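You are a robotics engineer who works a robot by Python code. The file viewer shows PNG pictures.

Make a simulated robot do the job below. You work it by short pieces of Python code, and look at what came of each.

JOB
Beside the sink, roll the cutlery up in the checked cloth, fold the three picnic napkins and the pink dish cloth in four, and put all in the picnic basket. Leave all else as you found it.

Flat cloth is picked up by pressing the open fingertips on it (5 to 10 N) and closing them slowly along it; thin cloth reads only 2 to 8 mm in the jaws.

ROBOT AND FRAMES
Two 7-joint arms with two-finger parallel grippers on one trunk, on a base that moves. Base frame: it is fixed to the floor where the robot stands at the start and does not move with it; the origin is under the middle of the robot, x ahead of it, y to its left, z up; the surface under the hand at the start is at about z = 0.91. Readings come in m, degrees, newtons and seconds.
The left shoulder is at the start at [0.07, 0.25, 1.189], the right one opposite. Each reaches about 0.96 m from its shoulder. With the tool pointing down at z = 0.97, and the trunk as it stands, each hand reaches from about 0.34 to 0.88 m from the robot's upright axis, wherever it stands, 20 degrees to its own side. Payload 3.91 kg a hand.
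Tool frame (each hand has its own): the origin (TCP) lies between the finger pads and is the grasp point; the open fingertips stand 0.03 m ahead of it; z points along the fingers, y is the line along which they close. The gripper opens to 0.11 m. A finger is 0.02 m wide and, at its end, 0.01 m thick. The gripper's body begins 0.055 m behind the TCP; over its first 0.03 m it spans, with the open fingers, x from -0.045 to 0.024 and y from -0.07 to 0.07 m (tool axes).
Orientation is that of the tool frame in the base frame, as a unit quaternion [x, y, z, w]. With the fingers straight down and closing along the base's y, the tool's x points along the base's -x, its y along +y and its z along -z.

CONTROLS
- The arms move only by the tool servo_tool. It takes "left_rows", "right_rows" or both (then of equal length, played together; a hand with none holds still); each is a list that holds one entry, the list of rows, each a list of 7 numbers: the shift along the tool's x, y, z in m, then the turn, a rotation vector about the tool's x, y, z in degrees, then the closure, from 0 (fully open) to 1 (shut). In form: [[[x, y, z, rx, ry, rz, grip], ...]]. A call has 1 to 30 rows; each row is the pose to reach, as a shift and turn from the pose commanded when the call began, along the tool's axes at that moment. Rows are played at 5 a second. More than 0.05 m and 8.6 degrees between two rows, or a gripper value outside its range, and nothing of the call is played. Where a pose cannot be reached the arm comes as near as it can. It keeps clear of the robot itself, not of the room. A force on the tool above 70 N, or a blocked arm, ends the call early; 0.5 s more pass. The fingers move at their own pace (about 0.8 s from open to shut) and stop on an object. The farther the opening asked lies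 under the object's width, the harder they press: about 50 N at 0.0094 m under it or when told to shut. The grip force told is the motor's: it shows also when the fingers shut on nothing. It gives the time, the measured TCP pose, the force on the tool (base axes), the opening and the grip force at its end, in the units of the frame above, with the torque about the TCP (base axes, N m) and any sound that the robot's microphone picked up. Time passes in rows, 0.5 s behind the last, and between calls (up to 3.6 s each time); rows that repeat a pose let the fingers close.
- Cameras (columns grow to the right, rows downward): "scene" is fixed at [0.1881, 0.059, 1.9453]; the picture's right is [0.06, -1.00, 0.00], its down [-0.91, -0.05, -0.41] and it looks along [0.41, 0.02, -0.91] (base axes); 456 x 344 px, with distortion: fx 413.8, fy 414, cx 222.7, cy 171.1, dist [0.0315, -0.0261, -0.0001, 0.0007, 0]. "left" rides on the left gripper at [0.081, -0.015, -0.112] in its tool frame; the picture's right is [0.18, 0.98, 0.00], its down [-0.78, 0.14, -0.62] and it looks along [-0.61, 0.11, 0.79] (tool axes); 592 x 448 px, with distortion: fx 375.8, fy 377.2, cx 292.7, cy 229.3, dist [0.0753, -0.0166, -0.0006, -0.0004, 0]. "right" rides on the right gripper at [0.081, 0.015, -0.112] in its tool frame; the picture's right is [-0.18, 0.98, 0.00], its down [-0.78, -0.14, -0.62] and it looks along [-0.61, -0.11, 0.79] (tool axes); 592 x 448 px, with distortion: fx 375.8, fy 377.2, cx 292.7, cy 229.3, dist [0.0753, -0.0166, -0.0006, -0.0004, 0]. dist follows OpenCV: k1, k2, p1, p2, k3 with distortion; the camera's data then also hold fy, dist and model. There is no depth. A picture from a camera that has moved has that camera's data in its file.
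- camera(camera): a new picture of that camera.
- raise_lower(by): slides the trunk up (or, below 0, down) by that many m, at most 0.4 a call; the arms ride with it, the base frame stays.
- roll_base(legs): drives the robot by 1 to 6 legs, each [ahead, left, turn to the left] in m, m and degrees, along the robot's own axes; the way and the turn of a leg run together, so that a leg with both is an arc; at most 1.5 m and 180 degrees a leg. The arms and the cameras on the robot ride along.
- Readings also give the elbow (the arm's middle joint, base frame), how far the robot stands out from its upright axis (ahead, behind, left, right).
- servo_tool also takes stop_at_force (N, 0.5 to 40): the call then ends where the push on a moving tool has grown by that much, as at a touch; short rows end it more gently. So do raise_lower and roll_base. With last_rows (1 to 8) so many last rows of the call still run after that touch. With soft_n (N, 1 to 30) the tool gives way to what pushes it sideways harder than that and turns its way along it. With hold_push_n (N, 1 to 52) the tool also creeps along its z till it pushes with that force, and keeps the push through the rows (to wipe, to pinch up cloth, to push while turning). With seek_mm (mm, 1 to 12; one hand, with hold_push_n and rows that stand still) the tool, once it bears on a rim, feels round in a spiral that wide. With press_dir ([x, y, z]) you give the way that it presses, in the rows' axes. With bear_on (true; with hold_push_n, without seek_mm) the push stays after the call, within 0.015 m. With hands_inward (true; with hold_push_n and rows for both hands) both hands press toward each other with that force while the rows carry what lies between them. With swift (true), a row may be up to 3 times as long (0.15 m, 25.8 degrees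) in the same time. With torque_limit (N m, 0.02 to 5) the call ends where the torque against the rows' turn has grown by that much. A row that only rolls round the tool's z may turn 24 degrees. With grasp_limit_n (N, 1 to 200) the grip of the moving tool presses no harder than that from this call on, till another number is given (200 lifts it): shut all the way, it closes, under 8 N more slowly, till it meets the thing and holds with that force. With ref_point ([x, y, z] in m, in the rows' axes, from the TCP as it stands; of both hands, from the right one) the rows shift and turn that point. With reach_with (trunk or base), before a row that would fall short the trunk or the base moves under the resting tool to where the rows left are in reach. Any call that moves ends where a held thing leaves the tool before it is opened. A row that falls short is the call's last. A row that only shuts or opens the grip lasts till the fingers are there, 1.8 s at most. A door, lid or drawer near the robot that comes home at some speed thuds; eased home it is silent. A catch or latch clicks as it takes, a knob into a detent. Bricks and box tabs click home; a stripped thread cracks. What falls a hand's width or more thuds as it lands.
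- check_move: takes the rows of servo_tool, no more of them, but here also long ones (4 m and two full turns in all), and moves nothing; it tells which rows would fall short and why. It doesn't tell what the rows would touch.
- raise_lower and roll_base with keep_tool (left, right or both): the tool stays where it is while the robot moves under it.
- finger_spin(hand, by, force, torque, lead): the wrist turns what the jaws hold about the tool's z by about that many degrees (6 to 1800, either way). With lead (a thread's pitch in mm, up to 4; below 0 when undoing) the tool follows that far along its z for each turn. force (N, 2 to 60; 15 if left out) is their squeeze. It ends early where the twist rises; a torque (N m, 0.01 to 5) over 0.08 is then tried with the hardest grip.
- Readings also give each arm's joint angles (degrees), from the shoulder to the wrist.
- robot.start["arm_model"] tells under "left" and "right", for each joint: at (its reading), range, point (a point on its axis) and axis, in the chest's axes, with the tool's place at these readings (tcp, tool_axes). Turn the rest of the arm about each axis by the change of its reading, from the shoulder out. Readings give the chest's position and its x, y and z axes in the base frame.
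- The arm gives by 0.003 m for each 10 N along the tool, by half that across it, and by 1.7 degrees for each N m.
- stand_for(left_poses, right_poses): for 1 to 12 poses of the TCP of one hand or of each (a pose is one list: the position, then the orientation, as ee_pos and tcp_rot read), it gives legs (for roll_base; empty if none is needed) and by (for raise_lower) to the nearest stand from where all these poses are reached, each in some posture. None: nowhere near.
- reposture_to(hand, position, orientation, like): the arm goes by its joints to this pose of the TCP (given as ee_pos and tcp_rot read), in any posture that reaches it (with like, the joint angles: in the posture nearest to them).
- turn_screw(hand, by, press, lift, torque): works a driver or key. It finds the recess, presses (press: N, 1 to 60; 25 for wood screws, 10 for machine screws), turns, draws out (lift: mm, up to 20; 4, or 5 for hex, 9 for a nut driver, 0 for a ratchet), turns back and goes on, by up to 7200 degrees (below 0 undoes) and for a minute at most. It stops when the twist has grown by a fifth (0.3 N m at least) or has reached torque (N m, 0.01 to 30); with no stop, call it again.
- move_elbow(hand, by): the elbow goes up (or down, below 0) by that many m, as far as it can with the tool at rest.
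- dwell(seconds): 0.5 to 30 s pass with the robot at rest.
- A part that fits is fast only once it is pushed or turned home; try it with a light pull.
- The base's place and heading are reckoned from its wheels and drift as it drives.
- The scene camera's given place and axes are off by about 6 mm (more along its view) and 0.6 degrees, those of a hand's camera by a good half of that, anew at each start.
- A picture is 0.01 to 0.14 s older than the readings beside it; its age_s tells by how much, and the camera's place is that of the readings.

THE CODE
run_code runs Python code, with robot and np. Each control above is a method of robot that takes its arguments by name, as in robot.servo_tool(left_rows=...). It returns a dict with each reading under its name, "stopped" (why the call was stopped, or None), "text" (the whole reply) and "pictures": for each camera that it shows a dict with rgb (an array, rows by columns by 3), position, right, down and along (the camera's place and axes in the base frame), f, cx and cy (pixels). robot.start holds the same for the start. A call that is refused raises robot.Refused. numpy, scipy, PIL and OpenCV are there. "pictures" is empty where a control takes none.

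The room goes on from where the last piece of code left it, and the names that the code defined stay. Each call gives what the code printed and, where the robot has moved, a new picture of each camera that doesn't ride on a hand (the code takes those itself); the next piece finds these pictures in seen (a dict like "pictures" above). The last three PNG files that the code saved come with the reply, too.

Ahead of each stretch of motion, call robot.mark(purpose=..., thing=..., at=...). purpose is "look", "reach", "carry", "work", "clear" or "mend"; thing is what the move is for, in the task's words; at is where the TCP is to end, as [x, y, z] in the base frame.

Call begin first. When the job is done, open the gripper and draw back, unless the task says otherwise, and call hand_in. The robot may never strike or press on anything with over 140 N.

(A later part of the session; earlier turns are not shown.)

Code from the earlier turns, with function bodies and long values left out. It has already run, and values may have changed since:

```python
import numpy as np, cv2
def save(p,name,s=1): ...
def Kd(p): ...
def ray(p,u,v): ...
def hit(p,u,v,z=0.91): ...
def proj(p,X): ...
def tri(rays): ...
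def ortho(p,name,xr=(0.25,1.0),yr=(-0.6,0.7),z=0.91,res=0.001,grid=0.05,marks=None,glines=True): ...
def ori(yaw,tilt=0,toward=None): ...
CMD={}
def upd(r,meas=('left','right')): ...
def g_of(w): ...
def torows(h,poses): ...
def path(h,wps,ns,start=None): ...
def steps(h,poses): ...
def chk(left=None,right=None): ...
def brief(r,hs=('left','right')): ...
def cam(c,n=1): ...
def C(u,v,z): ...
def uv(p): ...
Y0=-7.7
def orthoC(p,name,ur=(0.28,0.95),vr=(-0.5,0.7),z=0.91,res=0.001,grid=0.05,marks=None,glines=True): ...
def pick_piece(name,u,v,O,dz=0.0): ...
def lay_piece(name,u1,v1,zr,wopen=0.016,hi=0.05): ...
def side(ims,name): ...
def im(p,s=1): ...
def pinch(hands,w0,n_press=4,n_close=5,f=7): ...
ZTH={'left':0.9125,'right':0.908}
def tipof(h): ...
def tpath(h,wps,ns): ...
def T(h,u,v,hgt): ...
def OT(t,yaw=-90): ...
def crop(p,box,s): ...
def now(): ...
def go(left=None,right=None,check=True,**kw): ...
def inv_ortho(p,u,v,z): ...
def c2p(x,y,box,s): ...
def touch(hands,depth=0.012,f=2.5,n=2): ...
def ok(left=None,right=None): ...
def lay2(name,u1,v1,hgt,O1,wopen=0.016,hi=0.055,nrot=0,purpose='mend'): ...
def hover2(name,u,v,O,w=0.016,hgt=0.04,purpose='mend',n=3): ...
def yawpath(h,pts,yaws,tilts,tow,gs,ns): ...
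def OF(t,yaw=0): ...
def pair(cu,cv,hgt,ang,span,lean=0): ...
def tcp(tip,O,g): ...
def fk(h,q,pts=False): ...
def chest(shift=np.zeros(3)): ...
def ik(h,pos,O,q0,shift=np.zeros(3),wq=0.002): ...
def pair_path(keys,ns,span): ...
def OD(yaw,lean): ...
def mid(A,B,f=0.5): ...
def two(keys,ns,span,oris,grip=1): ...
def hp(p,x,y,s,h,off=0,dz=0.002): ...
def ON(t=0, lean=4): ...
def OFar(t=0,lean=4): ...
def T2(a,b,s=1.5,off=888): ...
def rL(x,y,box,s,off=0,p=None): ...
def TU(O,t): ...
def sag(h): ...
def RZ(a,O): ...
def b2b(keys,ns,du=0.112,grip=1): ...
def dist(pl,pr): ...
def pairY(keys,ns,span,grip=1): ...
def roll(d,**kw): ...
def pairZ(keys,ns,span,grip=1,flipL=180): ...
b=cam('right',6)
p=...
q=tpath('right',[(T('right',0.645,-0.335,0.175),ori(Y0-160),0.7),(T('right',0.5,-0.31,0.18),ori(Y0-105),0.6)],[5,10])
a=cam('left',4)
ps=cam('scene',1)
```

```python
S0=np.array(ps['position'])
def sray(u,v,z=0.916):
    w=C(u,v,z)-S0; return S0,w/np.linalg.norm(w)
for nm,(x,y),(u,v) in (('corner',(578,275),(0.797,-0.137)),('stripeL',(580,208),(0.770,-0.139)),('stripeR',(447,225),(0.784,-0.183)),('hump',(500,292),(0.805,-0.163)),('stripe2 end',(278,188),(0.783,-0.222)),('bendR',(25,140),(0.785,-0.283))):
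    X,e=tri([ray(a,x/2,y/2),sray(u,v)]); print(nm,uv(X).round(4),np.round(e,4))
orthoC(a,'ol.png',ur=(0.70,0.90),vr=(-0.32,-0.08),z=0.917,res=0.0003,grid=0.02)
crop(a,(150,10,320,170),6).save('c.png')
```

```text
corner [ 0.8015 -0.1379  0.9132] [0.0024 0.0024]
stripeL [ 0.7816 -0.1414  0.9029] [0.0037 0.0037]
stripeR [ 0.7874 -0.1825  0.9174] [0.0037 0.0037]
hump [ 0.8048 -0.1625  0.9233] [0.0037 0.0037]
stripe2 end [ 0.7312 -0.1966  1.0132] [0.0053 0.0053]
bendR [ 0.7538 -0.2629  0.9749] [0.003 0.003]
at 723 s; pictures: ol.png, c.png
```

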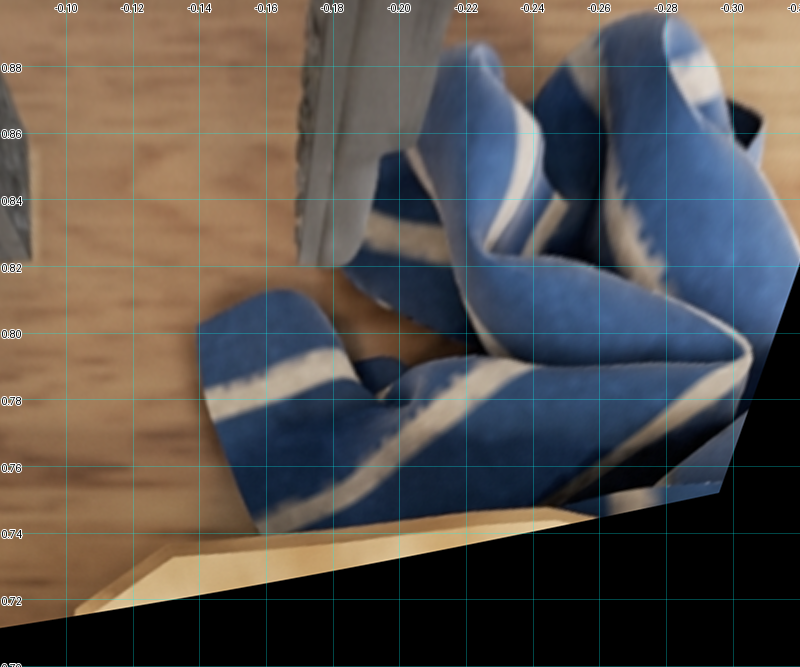

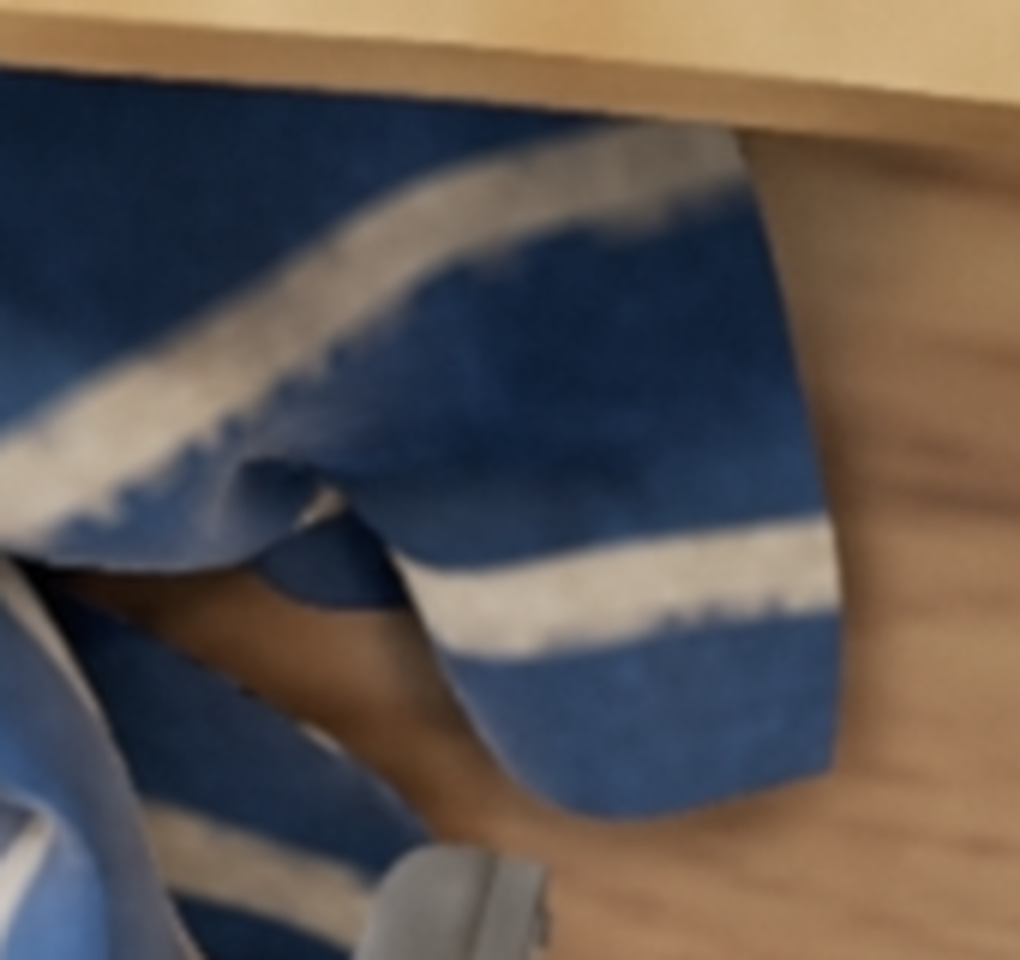

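```python
robot.mark(purpose='reach',thing='blue picnic napkin (free corner)',at=T('left',0.792,-0.166,0.033).tolist())
p=tpath('left',[(T('left',0.79,-0.163,0.045),OF(6,0),g_of(0.042)),(T('left',0.794,-0.166,0.012),OF(6,0),g_of(0.042)),(T('left',0.794,-0.166,0.003),OF(6,0),g_of(0.042))],[3,2,2])
r=go(left=p); print(sag('left'))
a=cam('left',2); im(a,2).save('h.png')
```

```text
Traceback (most recent call last):
  File "code214", line 3, in <module>
    r=go(left=p); print(sag('left'))
  File "code26", line 10, in go
    if 'every row is in reach' not in c['text']: raise RuntimeError('NOT MOVED: '+c['text'])
                                                 ^^^^^^^^^^^^^^^^^^^^^^^^^^^^^^^^^^^^^^^^^^^
RuntimeError: NOT MOVED: left hand would fall short: row 4, 5, 6, 7 (row 4: the arm is stretched; short by 0.01 m and 0.0 degrees; no clear posture reaches the last pose from here; it does with the base 0.1 m ahead and 0.0 to the left; it does with the tool turned by [-4.0, -30.0, 0.0] degrees about the base axes; with reach_with the robot looks for a place from which the rows are in reach)
at 723 s; pictures: scene
```

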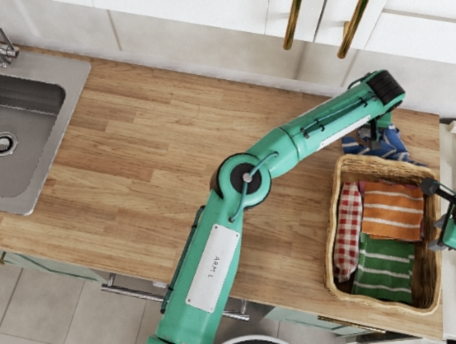

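```python
for t in (8,9,10,11,12,14):
    p=tpath('left',[(T('left',0.79,-0.163,0.045),OF(t,0),g_of(0.042)),(T('left',0.794,-0.166,0.012),OF(t,0),g_of(0.042)),(T('left',0.794,-0.166,0.0),OF(t,0),g_of(0.042))],[3,2,2])
    o=ok(p); print(t,o[0],o[1][:150])
```

```text
8 True every row is in reach
9 True every row is in reach
10 True every row is in reach
11 True every row is in reach
12 True every row is in reach
14 True every row is in reach
at 723 s; pictures: scene
```

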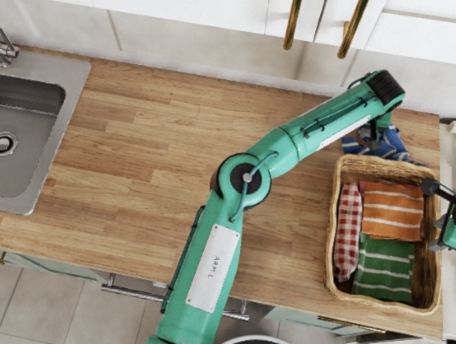

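```python
t=10.5
p=tpath('left',[(T('left',0.79,-0.163,0.045),OF(t,0),g_of(0.042)),(T('left',0.794,-0.166,0.014),OF(t,0),g_of(0.042)),(T('left',0.794,-0.166,0.005),OF(t,0),g_of(0.042))],[3,2,2])
r=go(left=p); print(sag('left'))
a=cam('left',2); im(a,2).save('h.png')
```

```text
t 724.2 stopped None {}
  left [ 0.7589 -0.2717  0.946 ] F [-0.9, -1.0, 6.6] w 0.0414 gf 0.0 q [88.6, -13.5, -103.2, 25.7, 93.9, -75.0, 40.3]
  extra {"left joints allow a turn about the tool's z of": [210.0, -130.0]}
[-0.00028118 -0.00154427 -0.00099765]
at 724 s; pictures: scene, h.png
```

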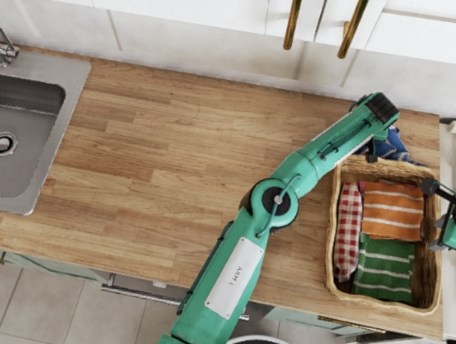

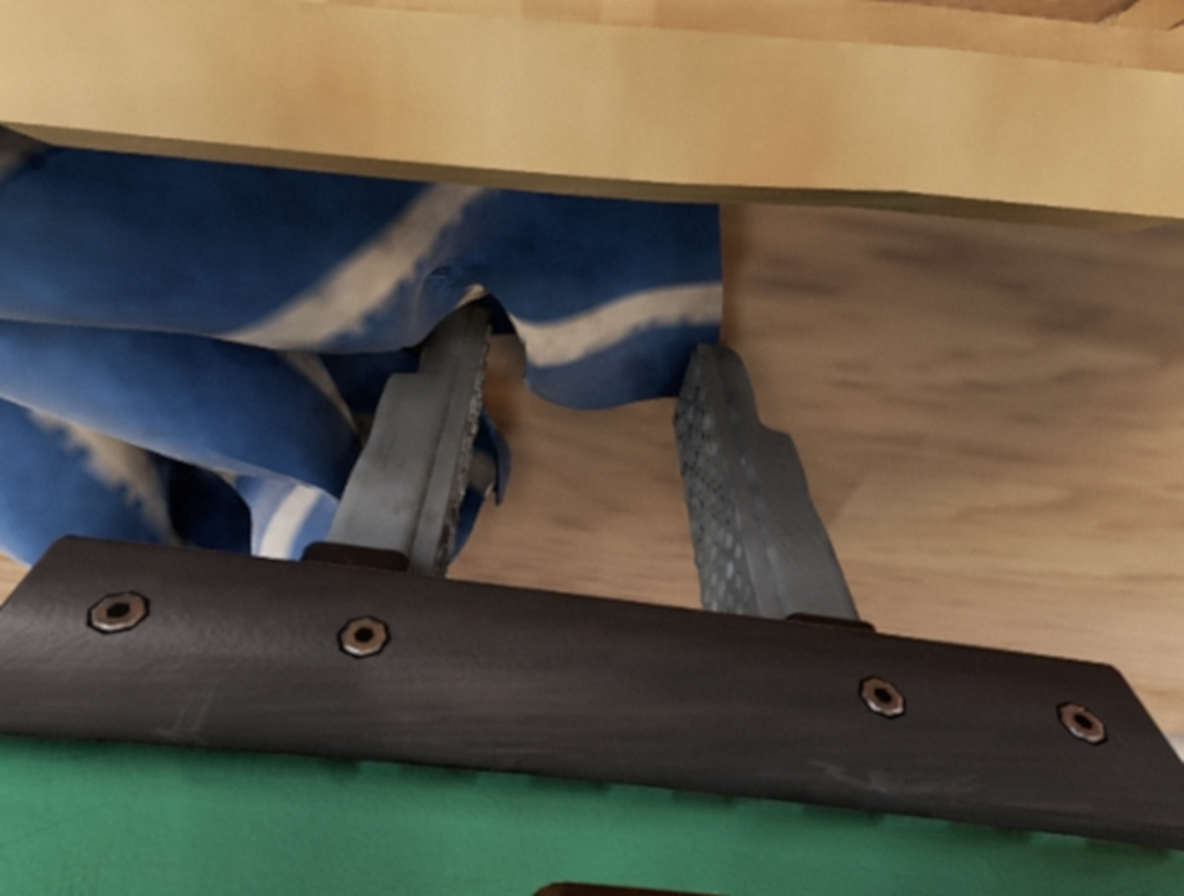

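```python
robot.mark(purpose='work',thing='blue picnic napkin (pinch corner)',at=CMD['left'][0].tolist())
P,O=CMD['left']; g0=g_of(0.042)
r=go(left=[(P,O,g0+(1-g0)*(k+1)/4) for k in range(4)]+[(P,O,1.0)])
a=cam('left',2); im(a,2).save('h.png')
```

```text
t 731.2 stopped None {}
  left [ 0.7588 -0.272   0.9457] F [-0.2, -1.5, 6.9] w 0.0022 gf 8.8 q [89.5, -13.7, -107.0, 25.7, 98.0, -74.2, 40.3]
  extra {'left_mean force': [-0.2, -1.54, 6.81], 'right_mean force': [0.79, 0.16, -0.21], "left joints allow a turn about the tool's z of": [210.0, -130.0]}
at 731 s; pictures: scene, h.png
```

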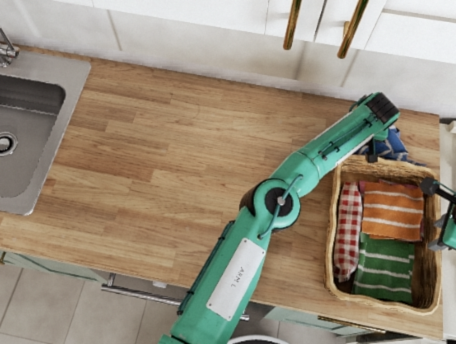

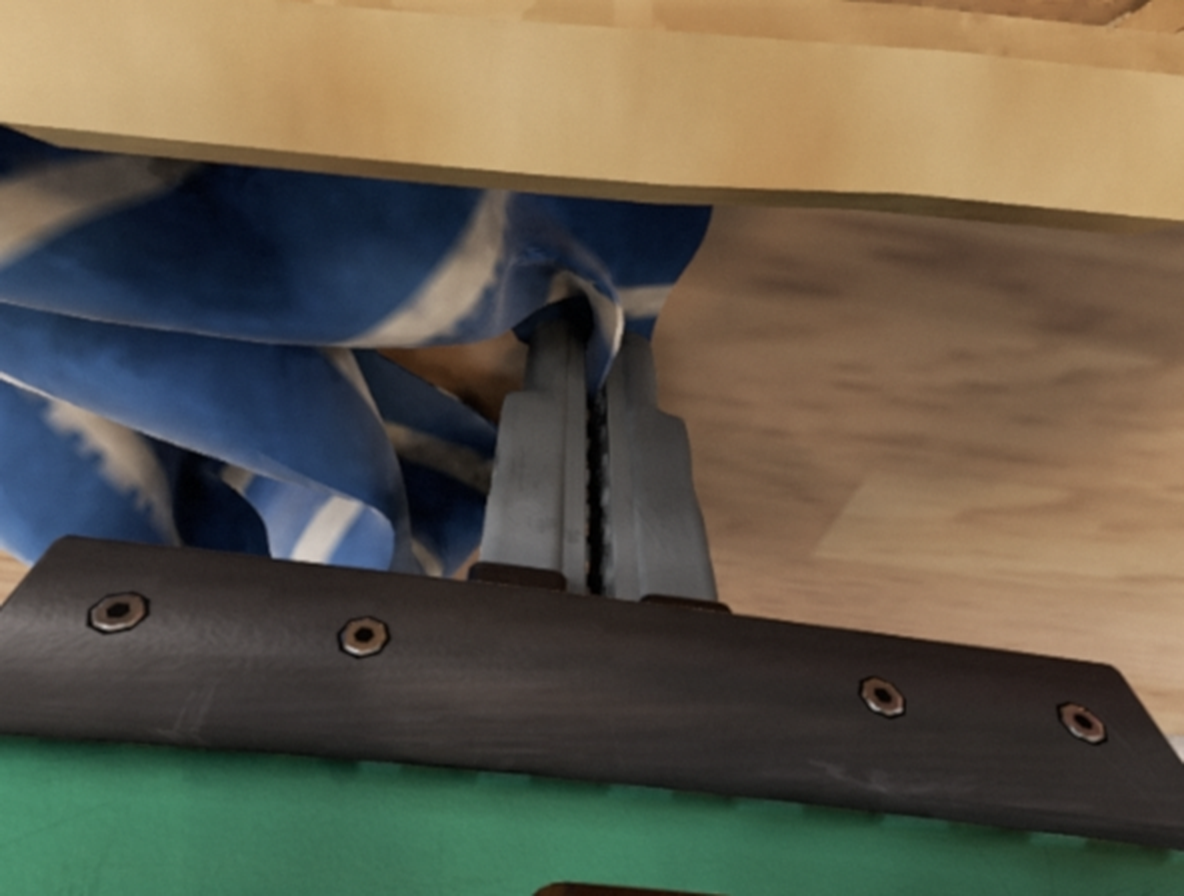

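```python
robot.mark(purpose='work',thing='blue picnic napkin (draw it out flat)',at=T('left',0.76,0.17,0.07).tolist())
p=tpath('left',[(T('left',0.797,-0.145,0.03),TU(ori(Y0+3),11),1),(T('left',0.815,-0.04,0.04),TU(ori(Y0+20),11),1),(T('left',0.81,0.08,0.04),TU(ori(Y0+40),10),1),(T('left',0.76,0.18,0.04),TU(ori(Y0+60),6),1)],[2,5,5,5])
print(ok(p)); r=go(left=p)
ps=cam('scene',3); save(ps,'s.png',2.5)
a=cam('left',1); im(a,2).save('h.png')
```

```text
(True, 'every row is in reach')
t 735.1 stopped None {}
  left [0.7729 0.0773 0.9795] F [-0.4, -1.1, -0.4] w 0.0022 gf 9.1 q [99.1, 32.3, -110.3, 67.5, 99.4, -73.9, 93.8]
  extra {"left joints allow a turn about the tool's z of": [260.0, -80.0]}
at 735 s; pictures: scene, s.png, h.png
```

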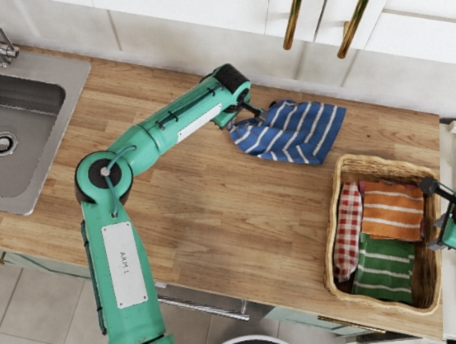

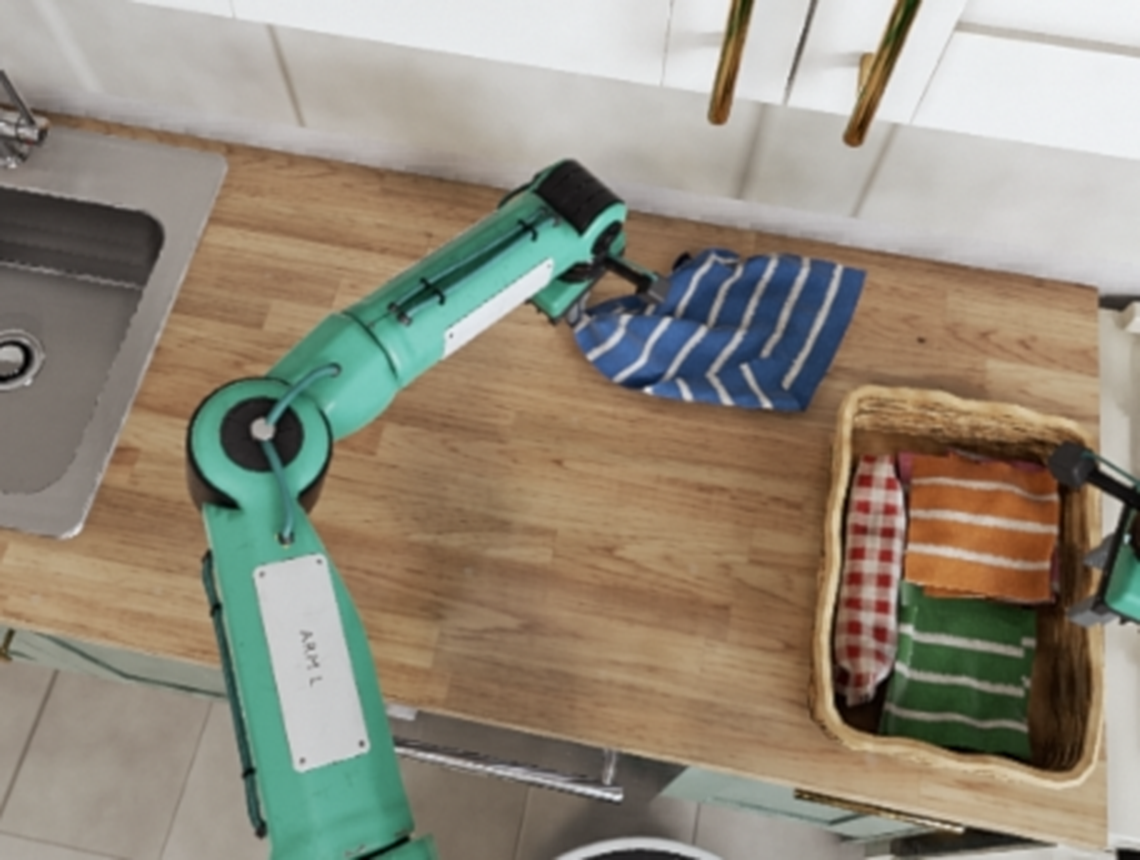

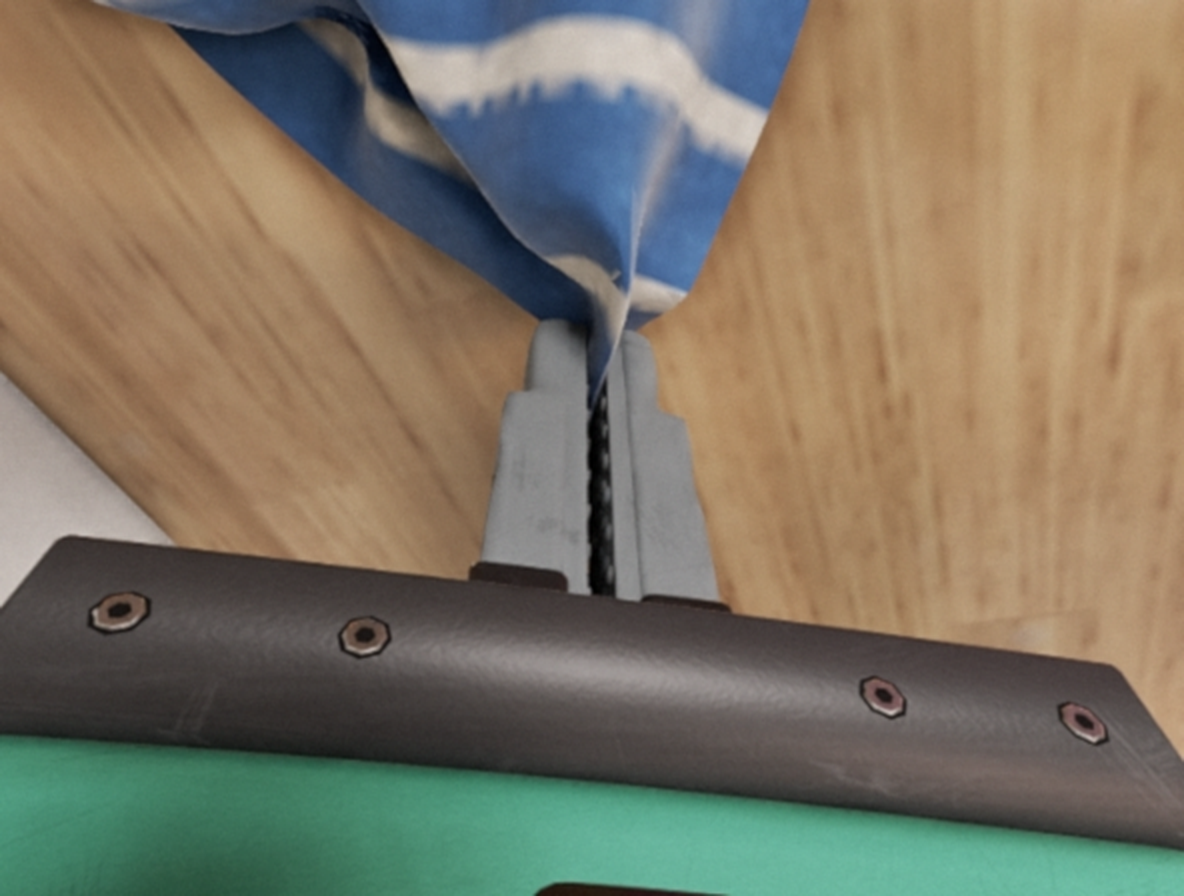

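```python
ps=cam('scene',10)
orthoC(ps,'o.png',ur=(0.62,0.95),vr=(-0.26,0.26),z=0.916,res=0.0004,grid=0.05)
crop(ps,(215,85,385,180),8).save('c.png')
b=cam('right',3); im(b,2).save('h.png')
```

```text
at 735 s; pictures: o.png, c.png, h.png
```

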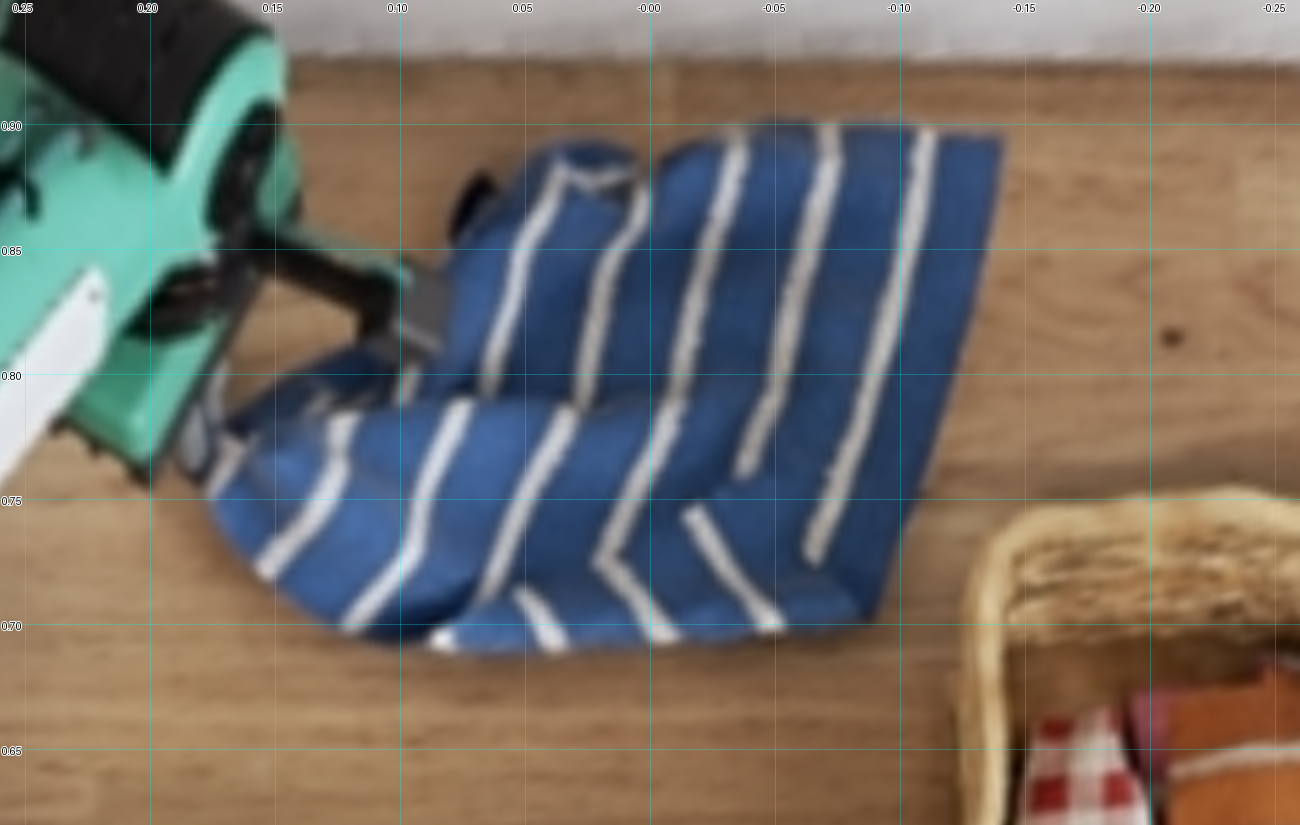

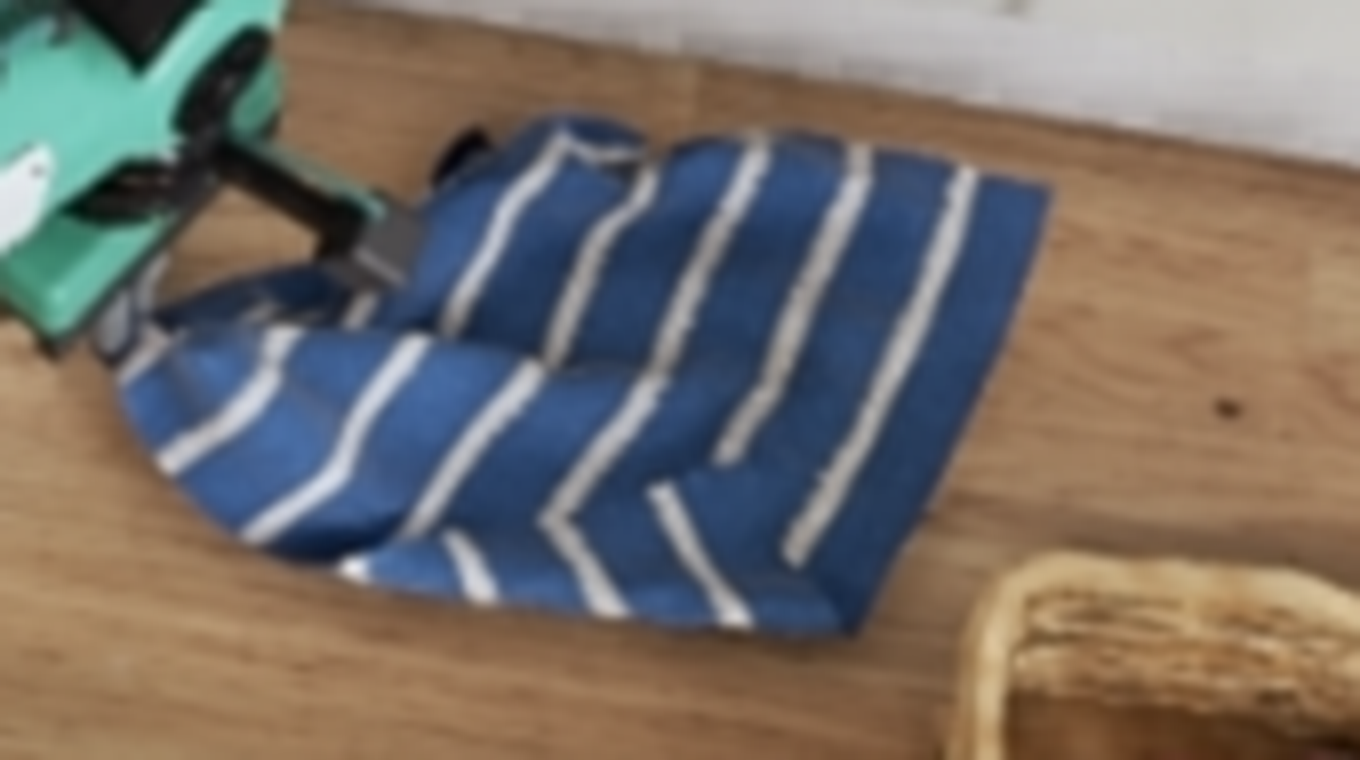

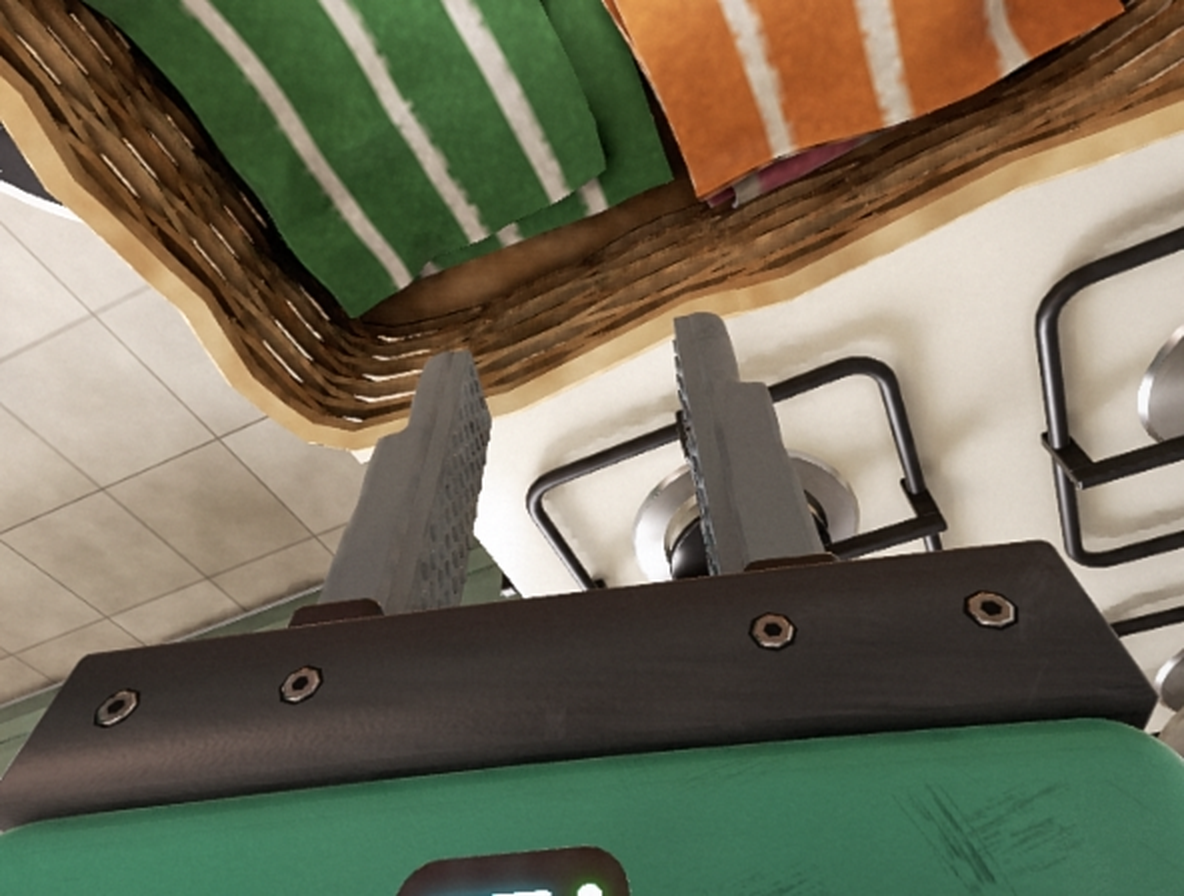

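```python
robot.mark(purpose='work',thing='blue picnic napkin (draw it out flat)',at=T('left',0.55,0.29,0.06).tolist())
p=tpath('left',[(T('left',0.66,0.245,0.035),TU(ori(Y0+72),2),1),(T('left',0.55,0.29,0.028),ori(Y0+80),1)],[5,6])
q=tpath('right',[(T('right',0.51,-0.17,0.17),ori(Y0-85),0.8)],[11])
print(ok(p,q)); r=go(left=p,right=q)
ps=cam('scene',8); 
orthoC(ps,'o.png',ur=(0.42,0.95),vr=(-0.2,0.4),z=0.916,res=0.0005,grid=0.05)
a=cam('left',1); im(a,1.5).save('h.png')
```

```text
(True, 'every row is in reach')
t 738.6 stopped None {}
  left [0.5841 0.2135 0.9692] F [0.1, -1.3, 0.0] w 0.0022 gf 8.9 q [105.7, 63.4, -114.4, 106.5, 93.5, -78.3, 121.6]
  right [ 0.4793 -0.234   1.1057] F [0.8, 0.1, 0.2] w 0.0236 gf 0.1 q [99.5, 30.8, -84.9, 109.3, -79.3, 96.8, -15.7]
  extra {"left joints allow a turn about the tool's z of": [290.0, -50.0], "right joints allow a turn about the tool's z of": [190.0, -150.0]}
at 739 s; pictures: scene, o.png, h.png
```

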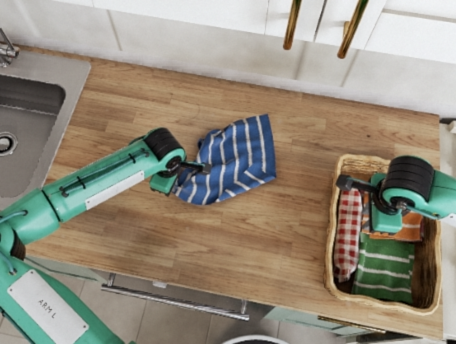

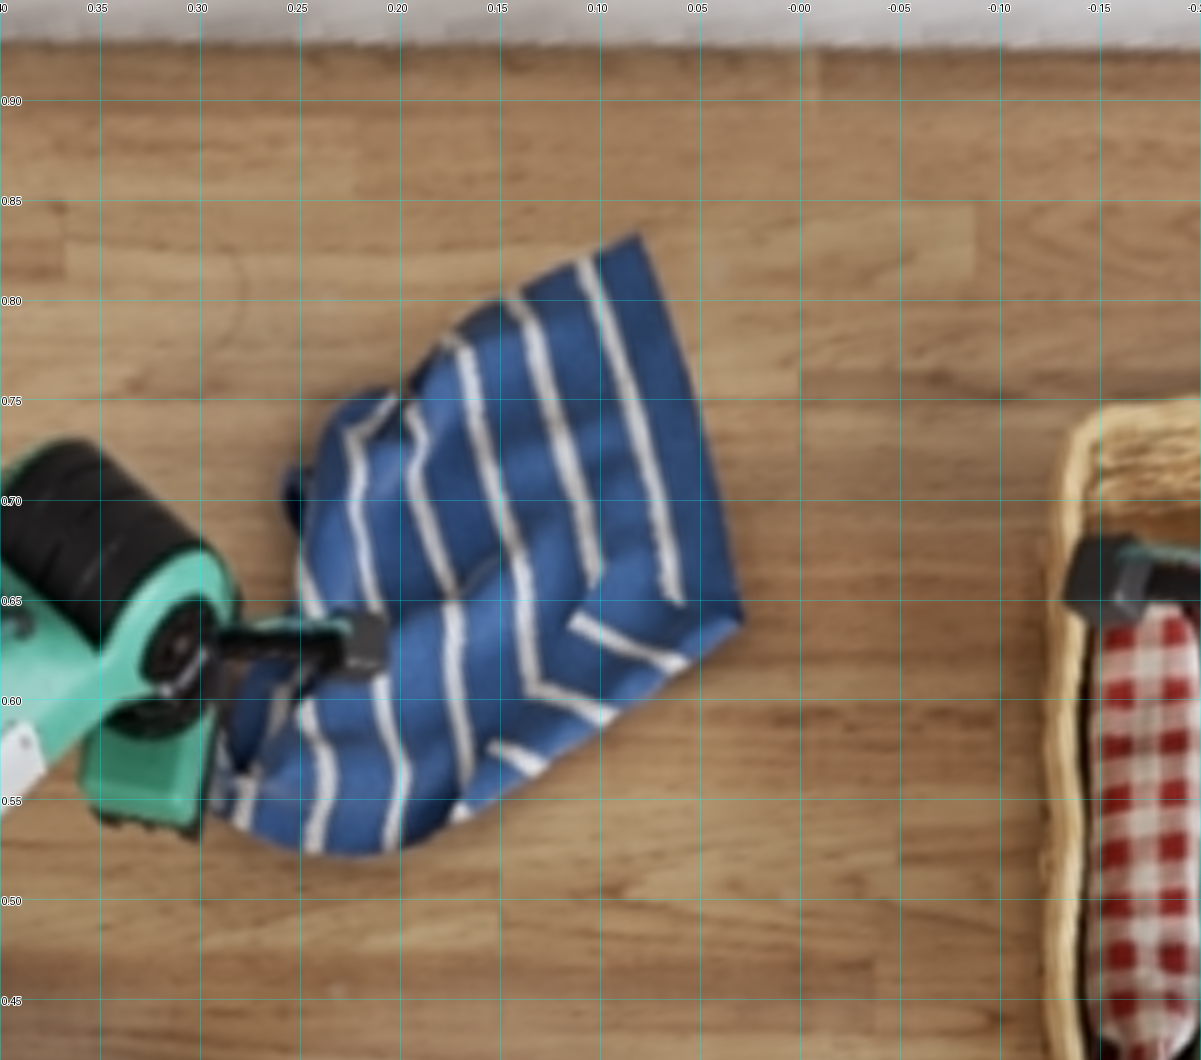

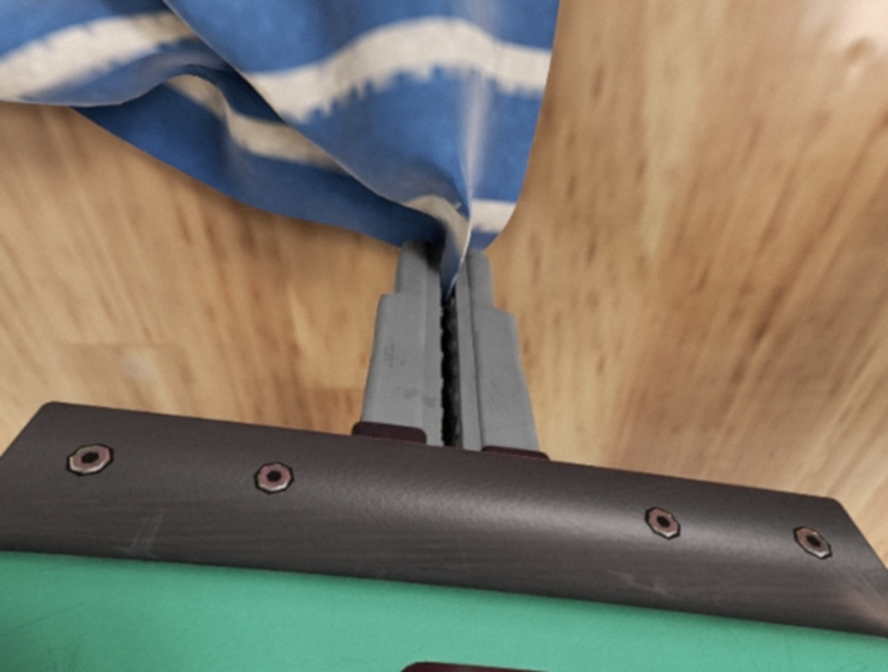

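```python
robot.mark(purpose='reach',thing='blue picnic napkin (folded-over corner)',at=T('right',0.665,0.075,0.11).tolist())
q=tpath('right',[(T('right',0.60,-0.02,0.15),ori(Y0-88),0.72),(T('right',0.665,0.075,0.08),ori(Y0-90),g_of(0.035))],[5,5])
print(ok(None,q)); r=go(right=q)
b=cam('right',4); im(b,2).save('h.png'); blue5=b
orthoC(b,'or.png',ur=(0.54,0.78),vr=(-0.04,0.2),z=ZTH['right']+0.006,res=0.0003,grid=0.02)
```

```text
(True, 'every row is in reach')
t 741.3 stopped None {}
  right [ 0.6676 -0.0139  1.0147] F [0.9, 0.4, 0.0] w 0.0352 gf 0.1 q [92.2, -12.3, -91.2, 47.4, -87.7, 90.4, -30.3]
  extra {"right joints allow a turn about the tool's z of": [200.0, -140.0]}
at 741 s; pictures: scene, h.png, or.png
```

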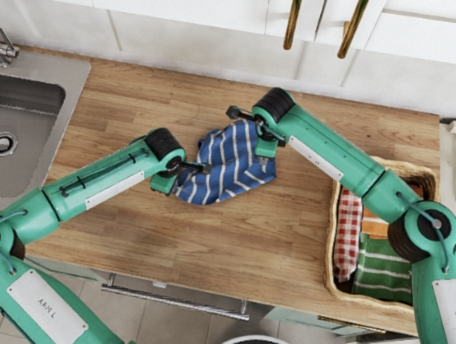

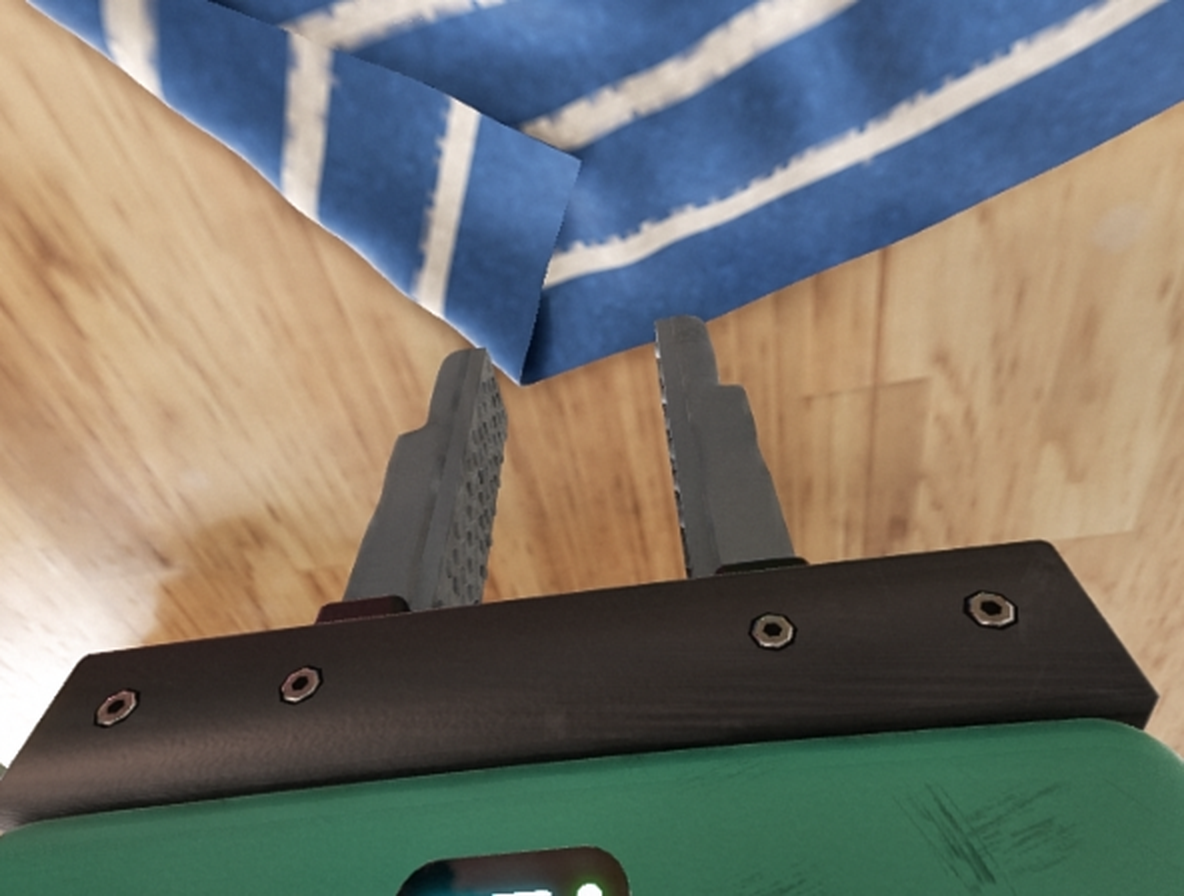

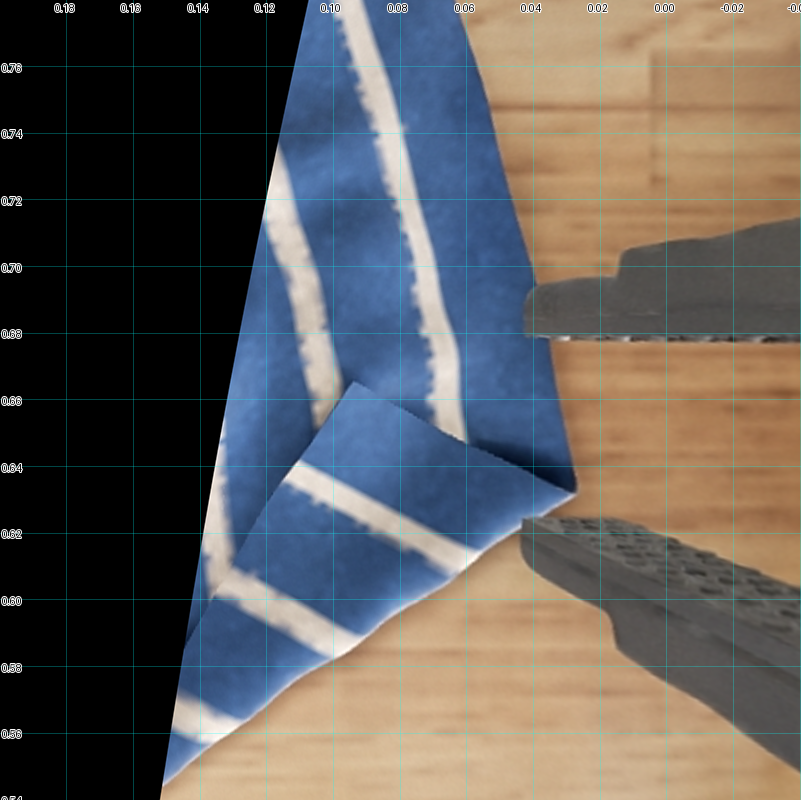

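```python
yw=-63; nn=np.array([np.cos(np.radians(yw+90)),np.sin(np.radians(yw+90))]); c0=np.array([0.662,0.097]); w1=0.018
Ob=ori(Y0+yw)
q=tpath('right',[(T('right',*c0,0.025),Ob,g_of(w1)),(T('right',*c0,0.008),Ob,g_of(w1)),(T('right',*c0,0.003),Ob,g_of(w1))],[4,1,2])
ws=np.linspace(w1,0.11,8)[1:]
q2=[tcp(T('right',*(c0-nn*(w-w1)/2),0.003),Ob,g_of(w)) for w in ws]
print(ok(None,q+q2))
```

```text
(True, 'every row is in reach')
at 741 s; pictures: scene
```

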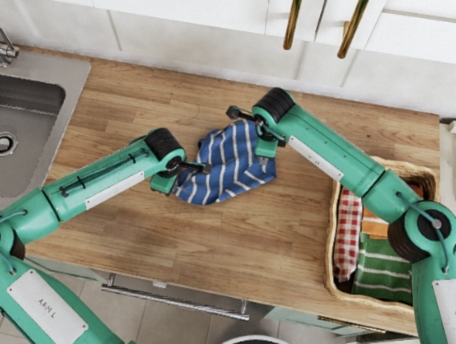

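```python
robot.mark(purpose='reach',thing='blue picnic napkin (folded-over corner)',at=T('right',0.662,0.097,0.033).tolist())
r=go(right=q)
b=cam('right',2); im(b,2).save('h.png')
```

```text
t 743.1 stopped None {}
  right [0.6678 0.0084 0.9395] F [1.8, 0.7, 6.0] w 0.0176 gf 0.1 q [86.2, -16.4, -94.3, 41.7, -90.4, 85.1, -59.0]
  extra {"right joints allow a turn about the tool's z of": [230.0, -110.0]}
at 743 s; pictures: scene, h.png
```

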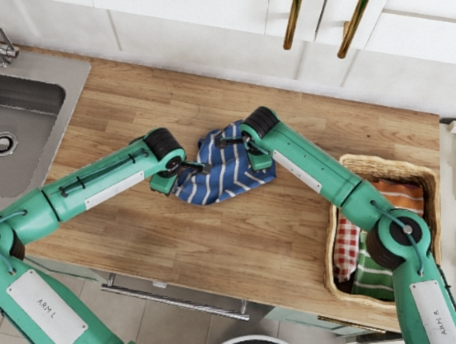

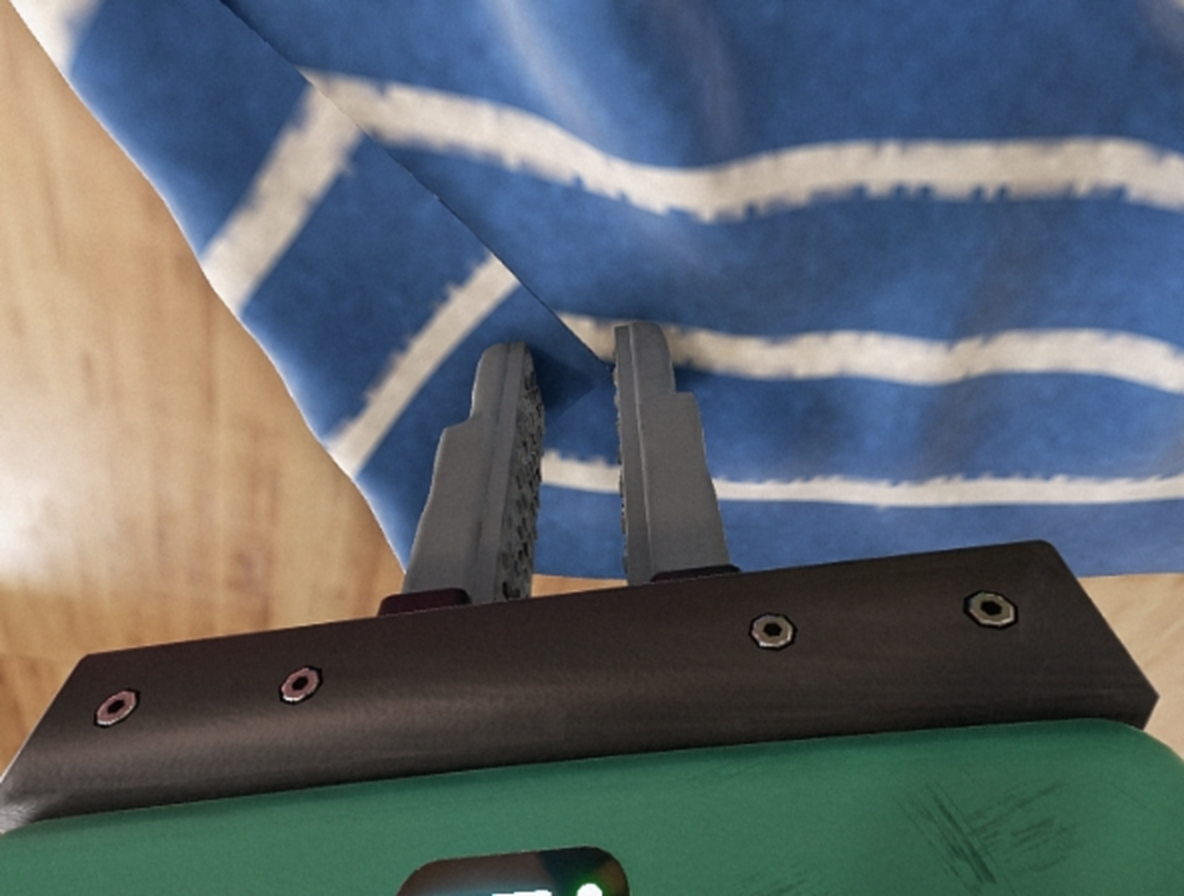

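```python
robot.mark(purpose='work',thing='blue picnic napkin (wipe the corner open)',at=q2[-1][0].tolist())
r=go(right=q2)
b=cam('right',2); im(b,2).save('h.png')
ps=cam('scene',4); 
orthoC(ps,'o.png',ur=(0.42,0.95),vr=(-0.2,0.4),z=0.916,res=0.0006,grid=0.05)
```

```text
t 744.8 stopped None {}
  right [ 0.6246 -0.0061  0.9392] F [2.3, 1.1, 5.2] w 0.1096 gf 0.1 q [86.7, -8.9, -94.8, 59.0, -90.9, 85.0, -49.4]
  extra {"right joints allow a turn about the tool's z of": [220.0, -120.0]}
at 745 s; pictures: scene, h.png, o.png
```

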